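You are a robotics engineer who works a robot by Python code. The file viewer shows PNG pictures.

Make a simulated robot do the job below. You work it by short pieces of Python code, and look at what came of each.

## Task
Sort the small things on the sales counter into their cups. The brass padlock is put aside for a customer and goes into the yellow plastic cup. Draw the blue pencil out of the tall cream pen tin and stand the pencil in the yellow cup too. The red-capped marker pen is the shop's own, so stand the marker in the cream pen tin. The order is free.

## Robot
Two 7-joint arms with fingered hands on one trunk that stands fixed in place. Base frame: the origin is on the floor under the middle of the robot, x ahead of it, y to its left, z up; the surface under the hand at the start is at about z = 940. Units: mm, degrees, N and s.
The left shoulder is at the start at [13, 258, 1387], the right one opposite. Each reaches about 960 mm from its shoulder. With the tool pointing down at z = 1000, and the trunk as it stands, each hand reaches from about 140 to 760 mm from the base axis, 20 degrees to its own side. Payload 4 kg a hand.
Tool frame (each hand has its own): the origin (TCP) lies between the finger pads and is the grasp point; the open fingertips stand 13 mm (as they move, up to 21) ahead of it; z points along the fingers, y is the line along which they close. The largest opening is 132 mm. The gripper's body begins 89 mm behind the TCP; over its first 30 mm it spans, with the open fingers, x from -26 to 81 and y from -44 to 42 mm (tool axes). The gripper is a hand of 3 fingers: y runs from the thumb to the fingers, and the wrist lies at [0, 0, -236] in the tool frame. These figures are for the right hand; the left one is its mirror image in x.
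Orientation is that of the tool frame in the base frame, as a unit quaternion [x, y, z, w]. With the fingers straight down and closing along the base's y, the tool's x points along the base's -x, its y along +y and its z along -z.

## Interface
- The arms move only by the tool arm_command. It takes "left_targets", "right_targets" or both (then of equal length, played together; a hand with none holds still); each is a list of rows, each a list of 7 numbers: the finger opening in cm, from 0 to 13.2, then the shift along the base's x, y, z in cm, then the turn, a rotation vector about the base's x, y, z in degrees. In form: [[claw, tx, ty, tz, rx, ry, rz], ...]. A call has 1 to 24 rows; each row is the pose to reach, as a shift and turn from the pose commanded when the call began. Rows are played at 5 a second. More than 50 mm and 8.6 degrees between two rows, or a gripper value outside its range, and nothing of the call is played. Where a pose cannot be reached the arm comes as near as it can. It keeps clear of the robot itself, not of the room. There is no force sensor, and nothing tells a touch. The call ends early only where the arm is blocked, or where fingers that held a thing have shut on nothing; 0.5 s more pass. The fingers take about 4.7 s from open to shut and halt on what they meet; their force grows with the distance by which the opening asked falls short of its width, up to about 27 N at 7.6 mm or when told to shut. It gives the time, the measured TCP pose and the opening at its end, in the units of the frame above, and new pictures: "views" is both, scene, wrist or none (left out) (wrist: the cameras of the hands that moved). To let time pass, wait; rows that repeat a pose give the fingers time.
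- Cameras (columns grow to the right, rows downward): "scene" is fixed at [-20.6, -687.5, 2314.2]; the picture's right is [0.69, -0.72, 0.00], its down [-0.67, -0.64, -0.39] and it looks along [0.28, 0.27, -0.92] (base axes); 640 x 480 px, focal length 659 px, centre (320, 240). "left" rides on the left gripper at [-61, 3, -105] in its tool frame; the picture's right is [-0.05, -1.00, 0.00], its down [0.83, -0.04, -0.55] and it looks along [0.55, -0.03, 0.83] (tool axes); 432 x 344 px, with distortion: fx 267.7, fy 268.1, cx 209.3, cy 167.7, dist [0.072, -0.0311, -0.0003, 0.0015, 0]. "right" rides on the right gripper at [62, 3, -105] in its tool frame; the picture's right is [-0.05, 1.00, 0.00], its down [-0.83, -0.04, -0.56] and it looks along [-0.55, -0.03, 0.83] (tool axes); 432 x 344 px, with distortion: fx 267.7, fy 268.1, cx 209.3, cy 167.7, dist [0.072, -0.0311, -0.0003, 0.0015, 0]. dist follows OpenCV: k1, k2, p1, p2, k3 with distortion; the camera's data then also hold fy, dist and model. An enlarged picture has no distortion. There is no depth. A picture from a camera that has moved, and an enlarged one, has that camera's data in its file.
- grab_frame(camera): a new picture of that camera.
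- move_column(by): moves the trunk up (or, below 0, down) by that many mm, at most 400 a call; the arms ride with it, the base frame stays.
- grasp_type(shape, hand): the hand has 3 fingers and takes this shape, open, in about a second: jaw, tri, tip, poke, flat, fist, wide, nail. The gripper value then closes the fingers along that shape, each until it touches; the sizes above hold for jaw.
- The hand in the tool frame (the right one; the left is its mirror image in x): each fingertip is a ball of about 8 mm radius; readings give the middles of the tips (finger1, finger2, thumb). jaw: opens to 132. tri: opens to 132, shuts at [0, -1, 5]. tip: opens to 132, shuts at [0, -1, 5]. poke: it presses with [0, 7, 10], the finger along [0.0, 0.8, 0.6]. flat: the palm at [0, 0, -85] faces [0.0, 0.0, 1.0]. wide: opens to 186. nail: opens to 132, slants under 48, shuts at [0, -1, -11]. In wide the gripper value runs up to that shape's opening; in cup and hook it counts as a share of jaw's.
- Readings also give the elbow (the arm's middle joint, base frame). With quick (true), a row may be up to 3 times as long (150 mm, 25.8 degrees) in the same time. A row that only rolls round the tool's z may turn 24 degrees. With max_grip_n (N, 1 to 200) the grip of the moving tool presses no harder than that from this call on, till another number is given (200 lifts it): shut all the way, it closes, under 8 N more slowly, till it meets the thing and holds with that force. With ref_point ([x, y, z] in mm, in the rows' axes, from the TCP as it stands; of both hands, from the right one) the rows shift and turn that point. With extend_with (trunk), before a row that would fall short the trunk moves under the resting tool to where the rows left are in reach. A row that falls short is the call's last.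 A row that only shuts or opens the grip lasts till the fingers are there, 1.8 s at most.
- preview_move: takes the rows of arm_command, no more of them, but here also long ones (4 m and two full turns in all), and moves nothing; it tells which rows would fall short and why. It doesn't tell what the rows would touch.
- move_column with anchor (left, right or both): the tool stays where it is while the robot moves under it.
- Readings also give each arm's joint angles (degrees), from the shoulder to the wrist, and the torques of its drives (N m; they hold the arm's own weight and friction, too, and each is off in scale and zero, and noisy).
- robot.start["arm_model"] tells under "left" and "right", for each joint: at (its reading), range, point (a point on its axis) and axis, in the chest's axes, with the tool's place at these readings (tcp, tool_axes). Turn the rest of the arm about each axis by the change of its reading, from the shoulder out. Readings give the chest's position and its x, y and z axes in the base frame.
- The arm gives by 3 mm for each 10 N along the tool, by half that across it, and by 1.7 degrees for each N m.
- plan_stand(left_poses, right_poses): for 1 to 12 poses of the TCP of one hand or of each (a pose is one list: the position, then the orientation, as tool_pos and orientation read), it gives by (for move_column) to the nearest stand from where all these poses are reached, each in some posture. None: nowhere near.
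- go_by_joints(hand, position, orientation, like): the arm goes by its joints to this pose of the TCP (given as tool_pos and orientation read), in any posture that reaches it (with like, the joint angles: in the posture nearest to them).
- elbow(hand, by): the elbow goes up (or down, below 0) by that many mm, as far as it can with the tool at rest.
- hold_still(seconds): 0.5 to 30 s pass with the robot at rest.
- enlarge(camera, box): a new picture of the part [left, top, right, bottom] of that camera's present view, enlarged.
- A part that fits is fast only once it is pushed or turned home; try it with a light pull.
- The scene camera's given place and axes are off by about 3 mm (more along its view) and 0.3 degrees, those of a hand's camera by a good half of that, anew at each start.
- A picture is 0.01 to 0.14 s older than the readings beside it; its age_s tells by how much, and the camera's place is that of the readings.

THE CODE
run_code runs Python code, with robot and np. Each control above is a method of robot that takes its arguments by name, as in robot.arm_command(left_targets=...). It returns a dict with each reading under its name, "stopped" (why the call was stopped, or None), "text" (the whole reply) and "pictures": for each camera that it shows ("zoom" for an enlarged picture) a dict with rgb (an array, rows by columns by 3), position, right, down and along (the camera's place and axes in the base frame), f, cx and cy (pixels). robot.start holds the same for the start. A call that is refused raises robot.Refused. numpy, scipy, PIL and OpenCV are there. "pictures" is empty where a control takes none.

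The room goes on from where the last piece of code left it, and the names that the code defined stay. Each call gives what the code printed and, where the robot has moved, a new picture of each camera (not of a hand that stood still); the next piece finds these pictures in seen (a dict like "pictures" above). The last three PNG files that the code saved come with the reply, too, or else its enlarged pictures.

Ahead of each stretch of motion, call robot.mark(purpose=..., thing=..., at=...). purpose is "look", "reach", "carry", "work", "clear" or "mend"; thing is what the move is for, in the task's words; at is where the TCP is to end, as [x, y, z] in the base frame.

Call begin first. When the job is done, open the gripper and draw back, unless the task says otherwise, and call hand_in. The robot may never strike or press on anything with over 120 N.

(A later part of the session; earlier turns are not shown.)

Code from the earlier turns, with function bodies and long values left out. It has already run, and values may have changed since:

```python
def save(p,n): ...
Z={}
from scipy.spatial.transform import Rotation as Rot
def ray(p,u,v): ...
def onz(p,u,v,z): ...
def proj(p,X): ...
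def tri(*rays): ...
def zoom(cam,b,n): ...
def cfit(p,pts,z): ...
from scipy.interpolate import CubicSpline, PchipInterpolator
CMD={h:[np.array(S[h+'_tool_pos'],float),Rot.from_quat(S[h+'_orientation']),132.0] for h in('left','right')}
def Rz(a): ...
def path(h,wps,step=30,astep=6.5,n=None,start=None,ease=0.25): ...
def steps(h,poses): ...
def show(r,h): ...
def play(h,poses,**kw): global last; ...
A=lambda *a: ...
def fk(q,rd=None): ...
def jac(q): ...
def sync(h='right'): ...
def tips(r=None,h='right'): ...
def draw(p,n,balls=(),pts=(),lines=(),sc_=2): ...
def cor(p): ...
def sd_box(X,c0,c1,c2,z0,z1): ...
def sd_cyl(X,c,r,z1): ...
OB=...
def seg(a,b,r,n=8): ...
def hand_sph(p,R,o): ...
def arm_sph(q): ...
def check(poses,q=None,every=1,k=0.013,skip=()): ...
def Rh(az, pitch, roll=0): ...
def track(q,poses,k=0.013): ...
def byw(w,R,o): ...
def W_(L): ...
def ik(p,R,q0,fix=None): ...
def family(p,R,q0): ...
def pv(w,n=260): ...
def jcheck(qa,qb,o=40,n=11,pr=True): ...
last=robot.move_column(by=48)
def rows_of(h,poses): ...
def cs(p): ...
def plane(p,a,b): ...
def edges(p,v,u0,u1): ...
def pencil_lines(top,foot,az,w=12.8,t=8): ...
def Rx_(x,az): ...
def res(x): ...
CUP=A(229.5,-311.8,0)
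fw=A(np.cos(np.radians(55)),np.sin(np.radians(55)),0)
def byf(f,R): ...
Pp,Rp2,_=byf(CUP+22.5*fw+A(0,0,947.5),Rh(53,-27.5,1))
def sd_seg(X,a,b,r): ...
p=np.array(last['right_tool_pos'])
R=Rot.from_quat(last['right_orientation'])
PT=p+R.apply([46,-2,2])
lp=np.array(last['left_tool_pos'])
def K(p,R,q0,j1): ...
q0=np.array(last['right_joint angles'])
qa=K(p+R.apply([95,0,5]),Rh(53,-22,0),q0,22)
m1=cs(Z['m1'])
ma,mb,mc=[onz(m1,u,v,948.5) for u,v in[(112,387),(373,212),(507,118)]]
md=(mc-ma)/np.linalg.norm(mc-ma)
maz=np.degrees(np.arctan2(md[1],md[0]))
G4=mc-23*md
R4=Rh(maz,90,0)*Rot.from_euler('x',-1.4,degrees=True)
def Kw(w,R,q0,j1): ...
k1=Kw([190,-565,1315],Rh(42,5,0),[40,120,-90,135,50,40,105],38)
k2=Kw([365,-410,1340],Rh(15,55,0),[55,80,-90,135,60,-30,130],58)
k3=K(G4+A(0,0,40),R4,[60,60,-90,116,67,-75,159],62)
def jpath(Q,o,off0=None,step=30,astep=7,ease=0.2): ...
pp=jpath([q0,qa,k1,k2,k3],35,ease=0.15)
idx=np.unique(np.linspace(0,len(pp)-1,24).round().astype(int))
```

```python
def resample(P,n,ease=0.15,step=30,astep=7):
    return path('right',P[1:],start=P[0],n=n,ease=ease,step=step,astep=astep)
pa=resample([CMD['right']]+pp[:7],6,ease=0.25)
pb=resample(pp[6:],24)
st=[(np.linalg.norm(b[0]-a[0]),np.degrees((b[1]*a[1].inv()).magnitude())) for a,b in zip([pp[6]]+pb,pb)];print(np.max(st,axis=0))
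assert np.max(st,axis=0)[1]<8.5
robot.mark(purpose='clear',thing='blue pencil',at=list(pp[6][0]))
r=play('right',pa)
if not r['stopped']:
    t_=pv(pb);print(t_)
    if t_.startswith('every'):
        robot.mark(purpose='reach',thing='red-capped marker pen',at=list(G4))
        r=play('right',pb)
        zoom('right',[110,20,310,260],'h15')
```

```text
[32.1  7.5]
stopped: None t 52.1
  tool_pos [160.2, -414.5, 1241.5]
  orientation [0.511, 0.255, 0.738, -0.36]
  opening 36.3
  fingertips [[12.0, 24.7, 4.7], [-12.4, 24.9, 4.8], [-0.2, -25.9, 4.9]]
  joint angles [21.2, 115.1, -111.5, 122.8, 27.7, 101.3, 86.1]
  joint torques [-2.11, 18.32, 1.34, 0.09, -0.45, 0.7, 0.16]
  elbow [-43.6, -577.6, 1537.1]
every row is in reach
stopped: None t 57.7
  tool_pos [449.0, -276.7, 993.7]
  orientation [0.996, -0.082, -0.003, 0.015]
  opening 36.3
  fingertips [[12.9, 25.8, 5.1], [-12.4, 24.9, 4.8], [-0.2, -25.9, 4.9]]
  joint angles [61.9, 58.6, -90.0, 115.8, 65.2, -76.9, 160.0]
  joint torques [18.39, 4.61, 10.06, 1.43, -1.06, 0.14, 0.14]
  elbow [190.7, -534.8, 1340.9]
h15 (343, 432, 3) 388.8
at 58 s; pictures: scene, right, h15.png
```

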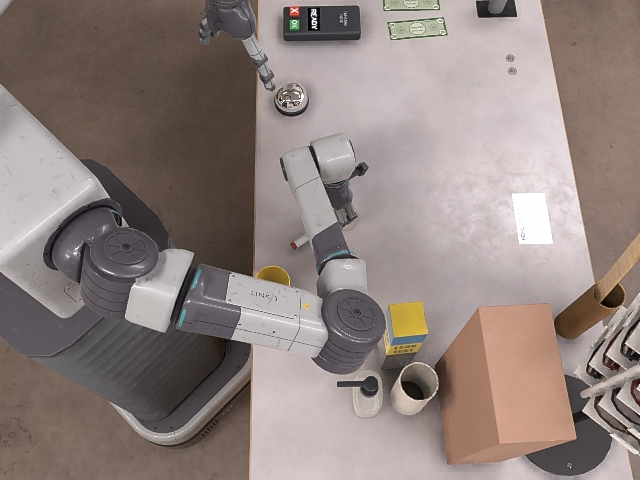

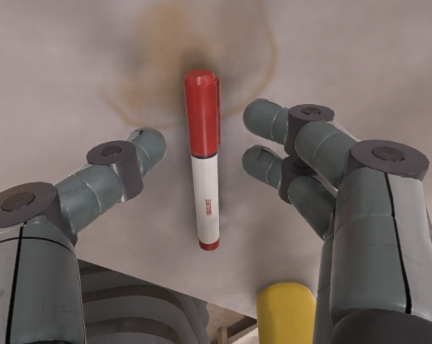

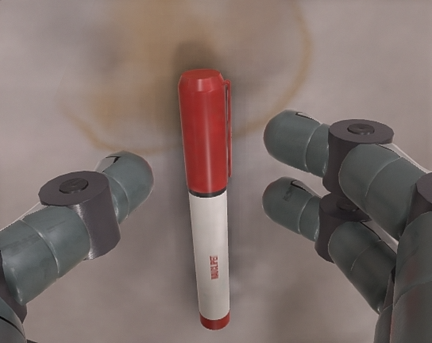

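```python
h=cor(Z['h15'])
print('logo',tri(ray(h,214,267),ray(m1,251,286)))
Pm=[onz(h,u,v,948.3) for u,v in[(202,92),(208.5,192),(214.5,315)]];print(Pm,onz(h,201,74,948.3))
d=Pm[0]-Pm[2];d/=np.linalg.norm(d);maz=np.degrees(np.arctan2(d[1],d[0]));print(maz)
e=onz(h,201,74,948.3);G4=Pm[0]+d*((e-Pm[0])@d-22);G4[2]=952.6
R4=Rh(maz,90,0)*Rot.from_euler('x',-1.6,degrees=True);print(G4)
sync()
pp=path('right',[(G4+A(0,0,12),R4,33),(G4,R4,30)],n=6)
r=play('right',pp,max_grip_n=10);print(tips())
r=play('right',[[G4,R4,9]],max_grip_n=10);print(tips())
zoom('right',[120,50,300,220],'h16')
```

```text
logo (array([ 383.2, -264.6,  956.5]), [np.float64(1.5481919916991367), np.float64(1.5481919916991462)])
[array([ 464.8, -276.8,  948.3]), array([ 420.2, -269.1,  948.3]), array([ 339.7, -253.9,  948.3])] [ 471.5 -278.1  948.3]
-10.396833614510836
[ 449.8 -274.1  952.6]
stopped: None t 59.3
  tool_pos [448.5, -272.5, 954.8]
  orientation [0.996, -0.09, 0.0, 0.011]
  opening 28.9
  fingertips [[11.7, 23.1, 5.3], [-11.7, 23.0, 5.1], [0.0, -22.0, 4.1]]
  joint angles [58.4, 56.3, -91.0, 111.8, 62.0, -73.0, 160.6]
  joint torques [14.31, 5.7, 7.61, 0.42, -0.8, 0.06, 0.11]
  elbow [192.8, -523.0, 1319.6]
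[[ 455.9 -297.4  950. ]
 [ 432.9 -293.1  950.2]
 [ 452.4 -251.   950.2]]
stopped: None t 60.6
  tool_pos [450.3, -272.1, 953.1]
  orientation [0.996, -0.09, 0.0, 0.011]
  opening 18.6
  fingertips [[11.3, 13.5, 4.7], [-11.7, 14.5, 5.2], [-0.1, -19.0, 3.7]]
  joint angles [58.4, 56.3, -91.0, 111.9, 61.9, -72.9, 160.7]
  joint torques [14.92, 6.17, 7.37, 0.75, -0.89, -0.26, 0.14]
  elbow [193.1, -524.0, 1320.1]
[[ 459.  -287.5  948.7]
 [ 436.2 -284.4  948.2]
 [ 453.6 -253.5  949. ]]
h16 (343, 432, 3) 546.4
at 61 s; pictures: scene, right, h16.png
```

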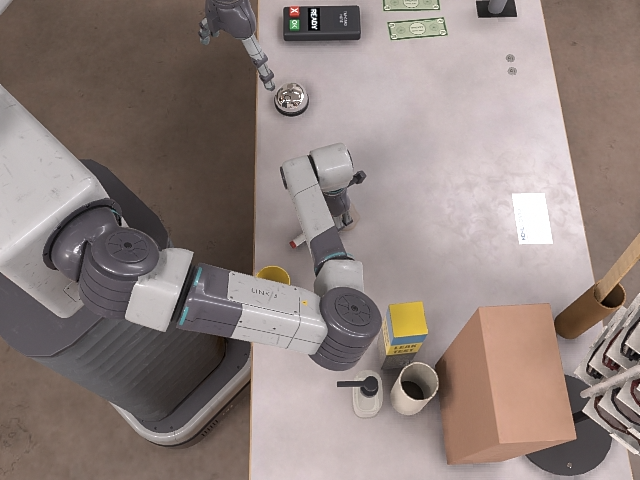

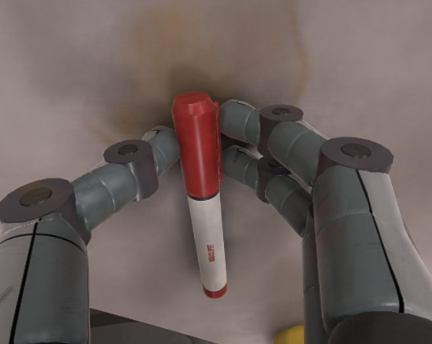

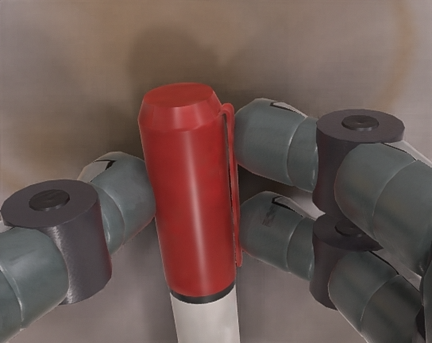

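```python
robot.mark(purpose='carry',thing='red-capped marker pen',at=[263,-660,1140])
r=play('right',path('right',[(G4+A(0,0,40),R4,9)],n=5))
zoom('right',[110,50,310,320],'h17')
q0=np.array(last['right_joint angles'])
k2=Kw([365,-410,1345],Rh(15,55,0),[55,80,-90,135,60,-30,130],58)
k1=Kw([170,-565,1345],Rh(40,10,0),[40,120,-90,135,50,40,105],38)
k4=K([208,-540,1290],Rh(26,2,0),[25,130,-100,125,55,80,105],25)
k5=K([255,-652,1262],Rh(14,2,0),[21,125,-100,121,75,77,98],22)
sync()
pp=jpath([q0,k2,k1,k4,k5],9,ease=0.15);print(steps('right',pp))
check(pp,every=3)
idx=np.unique(np.linspace(0,len(pp)-1,23).round().astype(int));print(pv([pp[i] for i in idx]+[([263,-660,1140],Rh(12,2,0),9)],400))
MT=A(-112,1,5)
for p,R,o in pp[::2]+pp[-1:]:
    Lp=p+R.apply(np.linspace(MT,A(22,0,4),20));d=sorted((round(float(f(Lp).min()-9)),n) for n,f in OB.items());print(Lp[0],d[:2])
```

```text
stopped: None t 62.0
  tool_pos [450.9, -272.4, 992.5]
  orientation [0.996, -0.09, -0.001, 0.012]
  opening 17.6
  fingertips [[11.9, 14.3, 4.7], [-11.7, 14.5, 5.2], [-0.2, -19.0, 4.2]]
  joint angles [61.7, 58.2, -90.1, 115.6, 64.9, -76.5, 161.2]
  joint torques [17.56, 4.24, 10.16, 1.37, -0.97, 0.0, 0.1]
  elbow [192.1, -527.3, 1336.3]
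h17 (343, 432, 3) 346.2
[ 58  90 -78 132  53 -46 131] 0.0 [[40, -597, 1426], [365, -410, 1345]]
[ 38 133 -87 138  41  47 118] 0.0 [[-114, -529, 1600], [170, -565, 1345]]
[  25  138 -108  129   49   82  102] 0.0 [[-96, -505, 1644], [-4, -644, 1298]]
[  22  128 -101  116   67   79  104] 0.0 [[-63, -544, 1606], [26, -709, 1270]]
(32, np.float64(28.937543130879465), np.float64(6.734096865050893))
0 [ 453. -275.  995.] [ 61  59 -89 115  65 -76 160] elb [ 190 -531 1338] [[(42, 'table'), (155, 'cup')], [(72, 'carton'), (103, 'pencil')]]
3 [ 470. -301. 1030.] [ 61  66 -85 120  62 -72 152] elb [ 161 -554 1354] [[(75, 'table'), (176, 'lhand')], [(80, 'carton'), (115, 'pencil')]]
6 [ 491. -346. 1097.] [ 60  78 -81 127  58 -61 139] elb [ 100 -584 1390] [[(139, 'table'), (181, 'carton')], [(119, 'carton'), (138, 'pencil')]]
9 [ 497. -382. 1165.] [ 57  94 -78 133  52 -40 129] elb [  24 -598 1436] [[(135, 'carton'), (202, 'box')], [(121, 'carton'), (146, 'pencil')]]
12 [ 472. -398. 1229.] [ 55 109 -80 137  52 -10 119] elb [ -52 -589 1488] [[(101, 'carton'), (155, 'box')], [(88, 'carton'), (136, 'box')]]
15 [ 407. -404. 1281.] [ 33 127 -73 139  53  30 113] elb [ -78 -548 1590] [[(88, 'carton'), (143, 'box')], [(84, 'carton'), (129, 'box')]]
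18 [ 329. -424. 1307.] [ 31 135 -86 138  45  56 113] elb [ -98 -519 1625] [[(89, 'carton'), (141, 'pencil')], [(97, 'carton'), (150, 'pencil')]]
21 [ 262. -465. 1309.] [ 31 139 -99 135  42  71 109] elb [-114 -503 1636] [[(86, 'carton'), (125, 'pencil')], [(134, 'carton'), (145, 'pump')]]
24 [ 211. -530. 1293.] [  32  140 -110  130   44   78  106] elb [-124 -499 1634] [[(79, 'carton'), (138, 'pencil')], [(159, 'pump'), (186, 'carton')]]
27 [ 225. -608. 1271.] [  35  134 -110  121   53   75  107] elb [-120 -521 1608] [[(61, 'carton'), (99, 'box')], [(162, 'pump'), (165, 'box')]]
30 [ 252. -649. 1263.] [  37  130 -107  116   59   72  108] elb [-112 -537 1587] [[(54, 'box'), (61, 'carton')], [(131, 'box'), (150, 'pump')]]
31 [ 255. -652. 1262.] [  37  130 -107  116   59   71  108] elb [-112 -538 1585] [[(49, 'box'), (61, 'carton')], [(127, 'box'), (149, 'pump')]]
every row is in reach
[ 342.1 -256.8  989.4] [(40, 'table'), (79, 'cup')]
[ 351.6 -277.2 1001. ] [(52, 'table'), (81, 'cup')]
[ 369.3 -315.9 1024. ] [(75, 'table'), (94, 'cup')]
[ 389.6 -358.7 1051.1] [(102, 'table'), (122, 'cup')]
[ 408.8 -394.8 1077.9] [(129, 'table'), (157, 'cup')]
[ 422.4 -417.3 1104.3] [(155, 'table'), (156, 'carton')]
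[ 422.1 -426.1 1132.7] [(149, 'carton'), (184, 'table')]
[ 401.5 -424.9 1161. ] [(136, 'carton'), (200, 'cup')]
[ 364.7 -423.  1183.3] [(118, 'carton'), (184, 'pencil')]
[ 321.6 -430.4 1195.6] [(98, 'carton'), (148, 'pencil')]
[ 280.7 -449.7 1197.8] [(83, 'carton'), (118, 'pencil')]
[ 242.7 -481.4 1193.3] [(77, 'carton'), (105, 'pencil')]
[ 212.6 -529.4 1180.9] [(67, 'pump'), (69, 'carton')]
[ 214.2 -585.7 1165.2] [(32, 'pump'), (45, 'carton')]
[ 237.5 -628.6 1154.7] [(32, 'pump'), (34, 'tin')]
[ 253.6 -649.4 1150.5] [(30, 'tin'), (51, 'carton')]
[ 256.3 -652.7 1149.9] [(29, 'tin'), (52, 'carton')]
at 62 s; pictures: scene, right, h17.png
```

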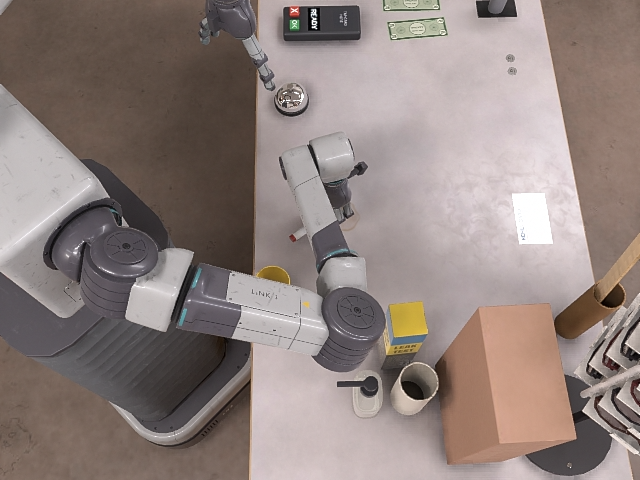

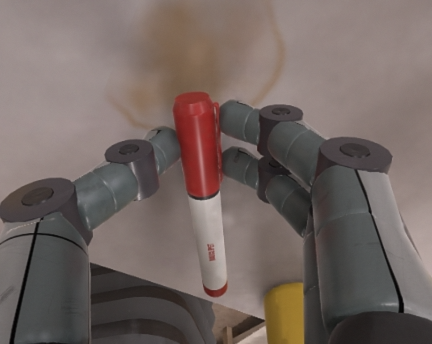

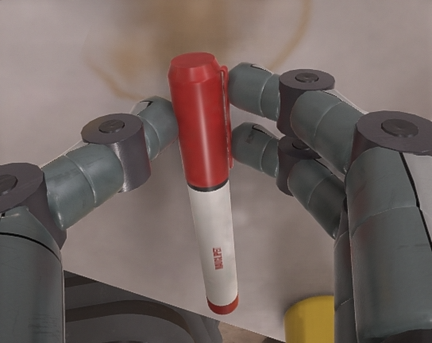

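```python
pa=resample([CMD['right']]+pp[:26],24,ease=0.14,step=33,astep=7);print(steps('right',pa))
assert steps('right',pa)[2]<8.5
r=play('right',pa)
if not r['stopped'] and r['right_opening']>14:
    w=[([232,-620,1270],Rh(18,2,0),9),([261,-658,1250],Rh(14,2,0),9)]
    pb=path('right',w,step=22);check(pb,every=2)
    r=play('right',pb)
    zoom('scene',[385,325,485,425],'s17')
```

```text
(24, np.float64(32.99606694088382), np.float64(7.042206781431228))
stopped: None t 67.5
  tool_pos [207.5, -557.2, 1283.7]
  orientation [0.706, 0.151, 0.678, -0.142]
  opening 17.8
  fingertips [[12.1, 13.6, 5.0], [-11.7, 14.5, 5.2], [0.3, -18.3, 3.6]]
  joint angles [27.6, 138.9, -108.9, 128.1, 49.4, 79.9, 103.0]
  joint torques [-4.01, 17.72, 3.27, -1.72, -0.03, 0.64, 0.06]
  elbow [-108.8, -501.6, 1638.6]
0 [ 209. -563. 1284.] [  28  138 -108  127   50   80  104] elb [-108 -509 1633] [[(71, 'carton'), (138, 'pump')], [(163, 'pump'), (194, 'box')]]
2 [ 220. -596. 1277.] [  29  135 -107  123   54   79  105] elb [-106 -520 1619] [[(63, 'carton'), (110, 'box')], [(163, 'pump'), (173, 'box')]]
4 [ 237. -629. 1267.] [  31  131 -106  118   58   76  106] elb [-102 -533 1603] [[(62, 'carton'), (77, 'box')], [(148, 'box'), (156, 'pump')]]
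6 [ 257. -654. 1253.] [  32  128 -105  115   62   74  107] elb [ -95 -546 1584] [[(46, 'box'), (55, 'carton')], [(123, 'box'), (142, 'pump')]]
7 [ 261. -658. 1250.] [  32  127 -105  114   62   73  107] elb [ -94 -548 1581] [[(41, 'box'), (54, 'carton')], [(119, 'box'), (140, 'pump')]]
stopped: None t 69.4
  tool_pos [261.0, -657.9, 1248.1]
  orientation [0.713, 0.087, 0.69, -0.087]
  opening 17.8
  fingertips [[12.1, 13.6, 5.0], [-11.7, 14.5, 5.2], [0.3, -18.3, 3.6]]
  joint angles [31.6, 127.4, -104.6, 115.0, 62.7, 73.9, 106.1]
  joint torques [-1.79, 20.16, 4.45, -2.25, -0.02, 0.64, 0.07]
  elbow [-95.1, -545.5, 1583.6]
s17 (480, 640, 3) 3165.1
at 69 s; pictures: scene, right, s17.png
```

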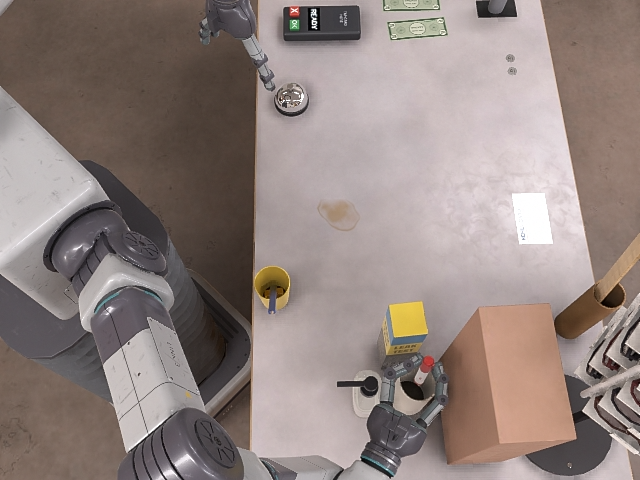

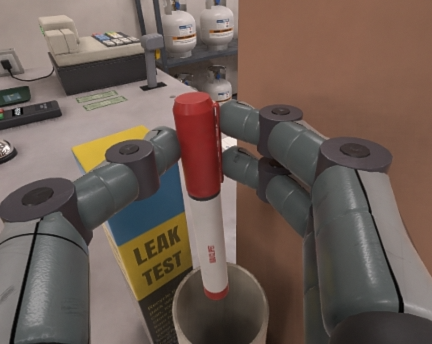

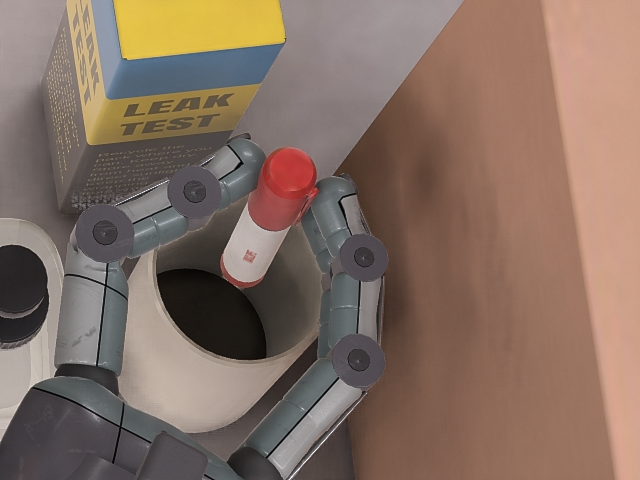

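```python
print(tri(ray(cs(Z['s17']),243,266),ray(cor(seen['right']),216,292)))
sync()
R5=Rh(14,4,0);P5=A(266,-659.5,1138)
pb=path('right',[(P5,R5,9)],step=18);check(pb,every=3);print(pv(pb))
r=play('right',pb)
if not r['stopped']:
    robot.mark(purpose='clear',thing='red-capped marker pen',at=[215,-660,1260])
    r=play('right',[[P5,R5,30]])
zoom('scene',[375,335,475,435],'s18')
```

```text
(array([ 262.5, -658.6, 1133.8]), [np.float64(1.1165806270077625), np.float64(1.116580627007665)])
0 [ 261. -658. 1244.] [  32  126 -105  114   63   74  106] elb [ -90 -552 1577] [[(41, 'box'), (50, 'carton')], [(118, 'box'), (135, 'pump')]]
3 [ 263. -659. 1201.] [  32  120 -108  110   64   74  103] elb [ -76 -568 1549] [[(39, 'box'), (41, 'carton')], [(110, 'pump'), (117, 'box')]]
6 [ 265. -659. 1154.] [  33  113 -110  106   66   75   99] elb [ -58 -583 1517] [[(19, 'tin'), (22, 'pump')], [(90, 'pump'), (104, 'tin')]]
8 [ 266. -660. 1138.] [  32  111 -111  104   67   76   99] elb [ -51 -587 1505] [[(4, 'tin'), (9, 'pump')], [(80, 'pump'), (99, 'tin')]]
every row is in reach
stopped: None t 71.7
  tool_pos [264.2, -661.2, 1139.9]
  orientation [0.726, 0.089, 0.677, -0.082]
  opening 17.8
  fingertips [[12.1, 13.6, 5.0], [-11.7, 14.5, 5.2], [0.3, -18.3, 3.6]]
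  joint angles [32.2, 111.7, -111.2, 104.6, 66.5, 76.2, 98.3]
  joint torques [-0.95, 21.22, 3.9, -1.84, -0.12, 0.65, 0.15]
  elbow [-53.8, -583.6, 1512.6]
stopped: None t 72.8
  tool_pos [264.4, -661.2, 1140.0]
  orientation [0.727, 0.089, 0.676, -0.082]
  opening 31.5
  fingertips [[12.2, 21.6, 5.1], [-12.3, 22.2, 4.8], [0.6, -24.0, 3.7]]
  joint angles [32.2, 111.7, -111.2, 104.6, 66.6, 76.2, 98.3]
  joint torques [-0.7, 20.71, 3.46, -2.08, -0.16, 0.66, 0.11]
  elbow [-53.8, -583.6, 1512.6]
s18 (480, 640, 3) 3165.1
at 73 s; pictures: scene, right, s18.png
```

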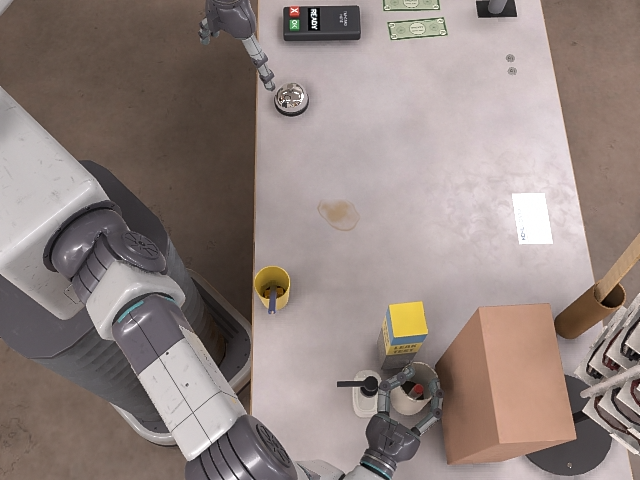

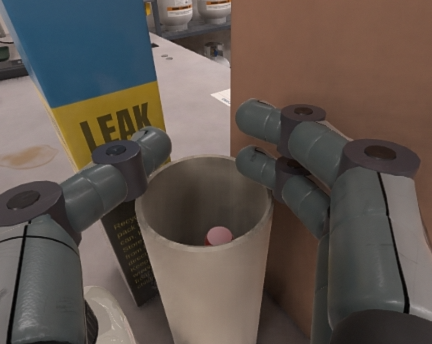

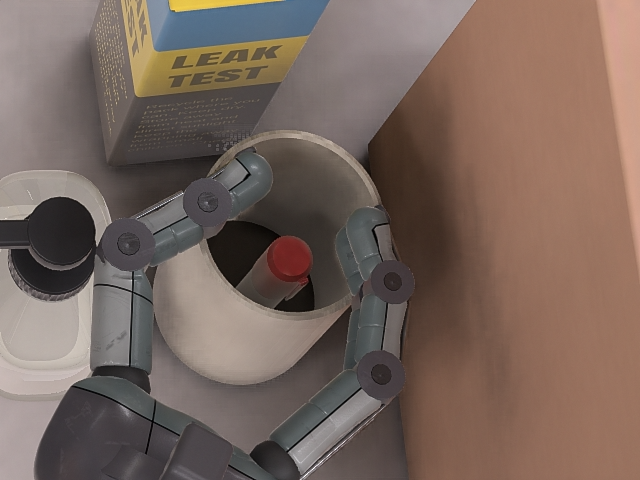

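```python
w=[([255,-661,1185],Rh(14,5,0),38),([185,-655,1275],Rh(18,8,0),90)]
pb=path('right',w,n=12);check(pb,every=3);t_=pv(pb);print(t_)
if t_.startswith('every'):
    robot.mark(purpose='clear',thing='red-capped marker pen',at=[185,-655,1275])
    r=play('right',pb)
zoom('scene',[340,290,480,430],'f1');zoom('scene',[235,255,315,335],'f2');zoom('left',[285,95,405,195],'f3')
print('tin area change',np.abs(Z['f1']['rgb'][30:170,230:390].astype(int)-Z['s2']['rgb'][30:170,230:390]).mean())
```

```text
0 [ 266. -660. 1142.] [  32  111 -111  104   67   76   99] elb [ -52 -586 1509] [[(8, 'tin'), (10, 'pump')], [(83, 'pump'), (101, 'tin')]]
3 [ 256. -661. 1183.] [  30  119 -108  109   64   74  102] elb [ -69 -571 1546] [[(32, 'box'), (40, 'carton')], [(111, 'pump'), (121, 'box')]]
6 [ 232. -660. 1228.] [  28  127 -107  113   61   76  106] elb [ -83 -550 1586] [[(43, 'box'), (53, 'carton')], [(139, 'box'), (152, 'pump')]]
9 [ 196. -656. 1266.] [  26  133 -108  114   56   80  109] elb [ -92 -527 1619] [[(59, 'box'), (94, 'carton')], [(167, 'box'), (202, 'pump')]]
11 [ 185. -655. 1275.] [  25  135 -109  114   54   82  110] elb [ -94 -521 1626] [[(65, 'box'), (108, 'carton')], [(176, 'box'), (216, 'pump')]]
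every row is in reach
stopped: None t 76.0
  tool_pos [184.4, -656.3, 1276.9]
  orientation [0.745, 0.116, 0.65, -0.101]
  opening 84.8
  fingertips [[11.9, 52.4, 5.3], [-11.8, 51.6, 4.7], [0.0, -52.9, 4.4]]
  joint angles [26.0, 136.0, -109.5, 114.6, 53.5, 81.7, 110.4]
  joint torques [-4.48, 20.22, 2.95, -2.9, 0.09, 0.69, 0.07]
  elbow [-94.8, -516.9, 1628.4]
f1 (480, 640, 3) 2260.8
f2 (480, 640, 3) 3956.4
f3 (343, 432, 3) 929.4
tin area change 14.132098214285714
at 76 s; pictures: scene, right, f1.png, f2.png, f3.png
```

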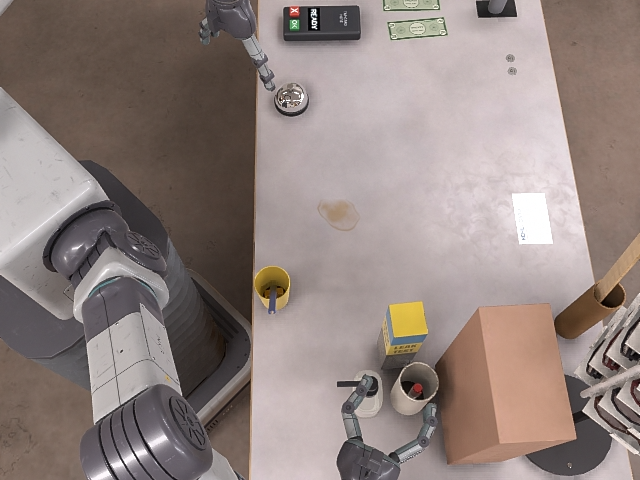

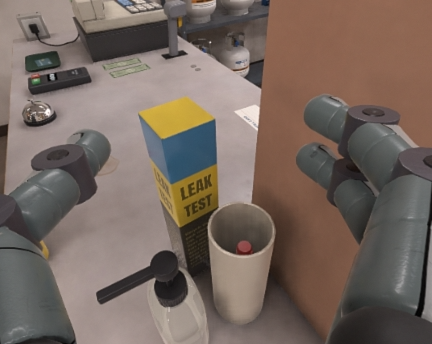

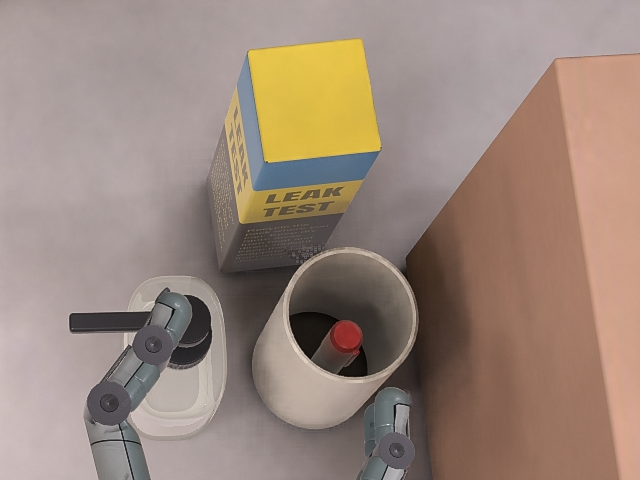

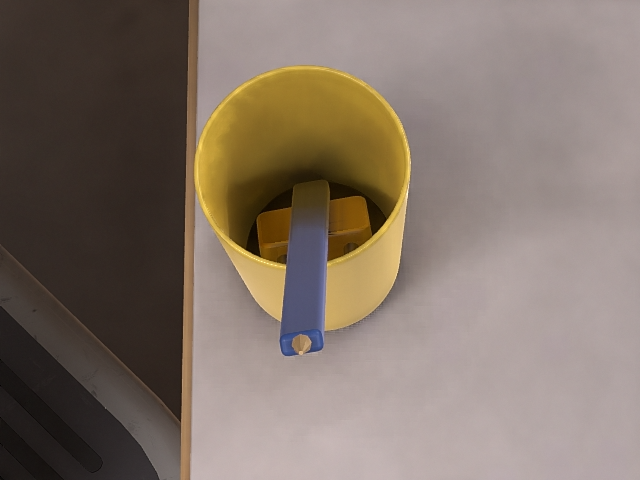

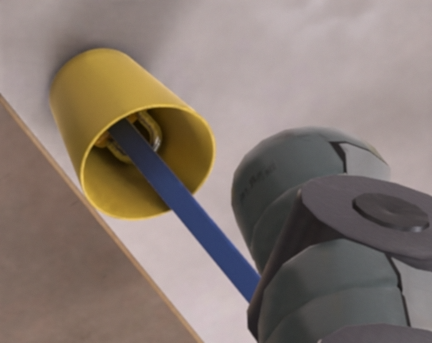

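Request:
hand_in()

```text
Handed in.
```

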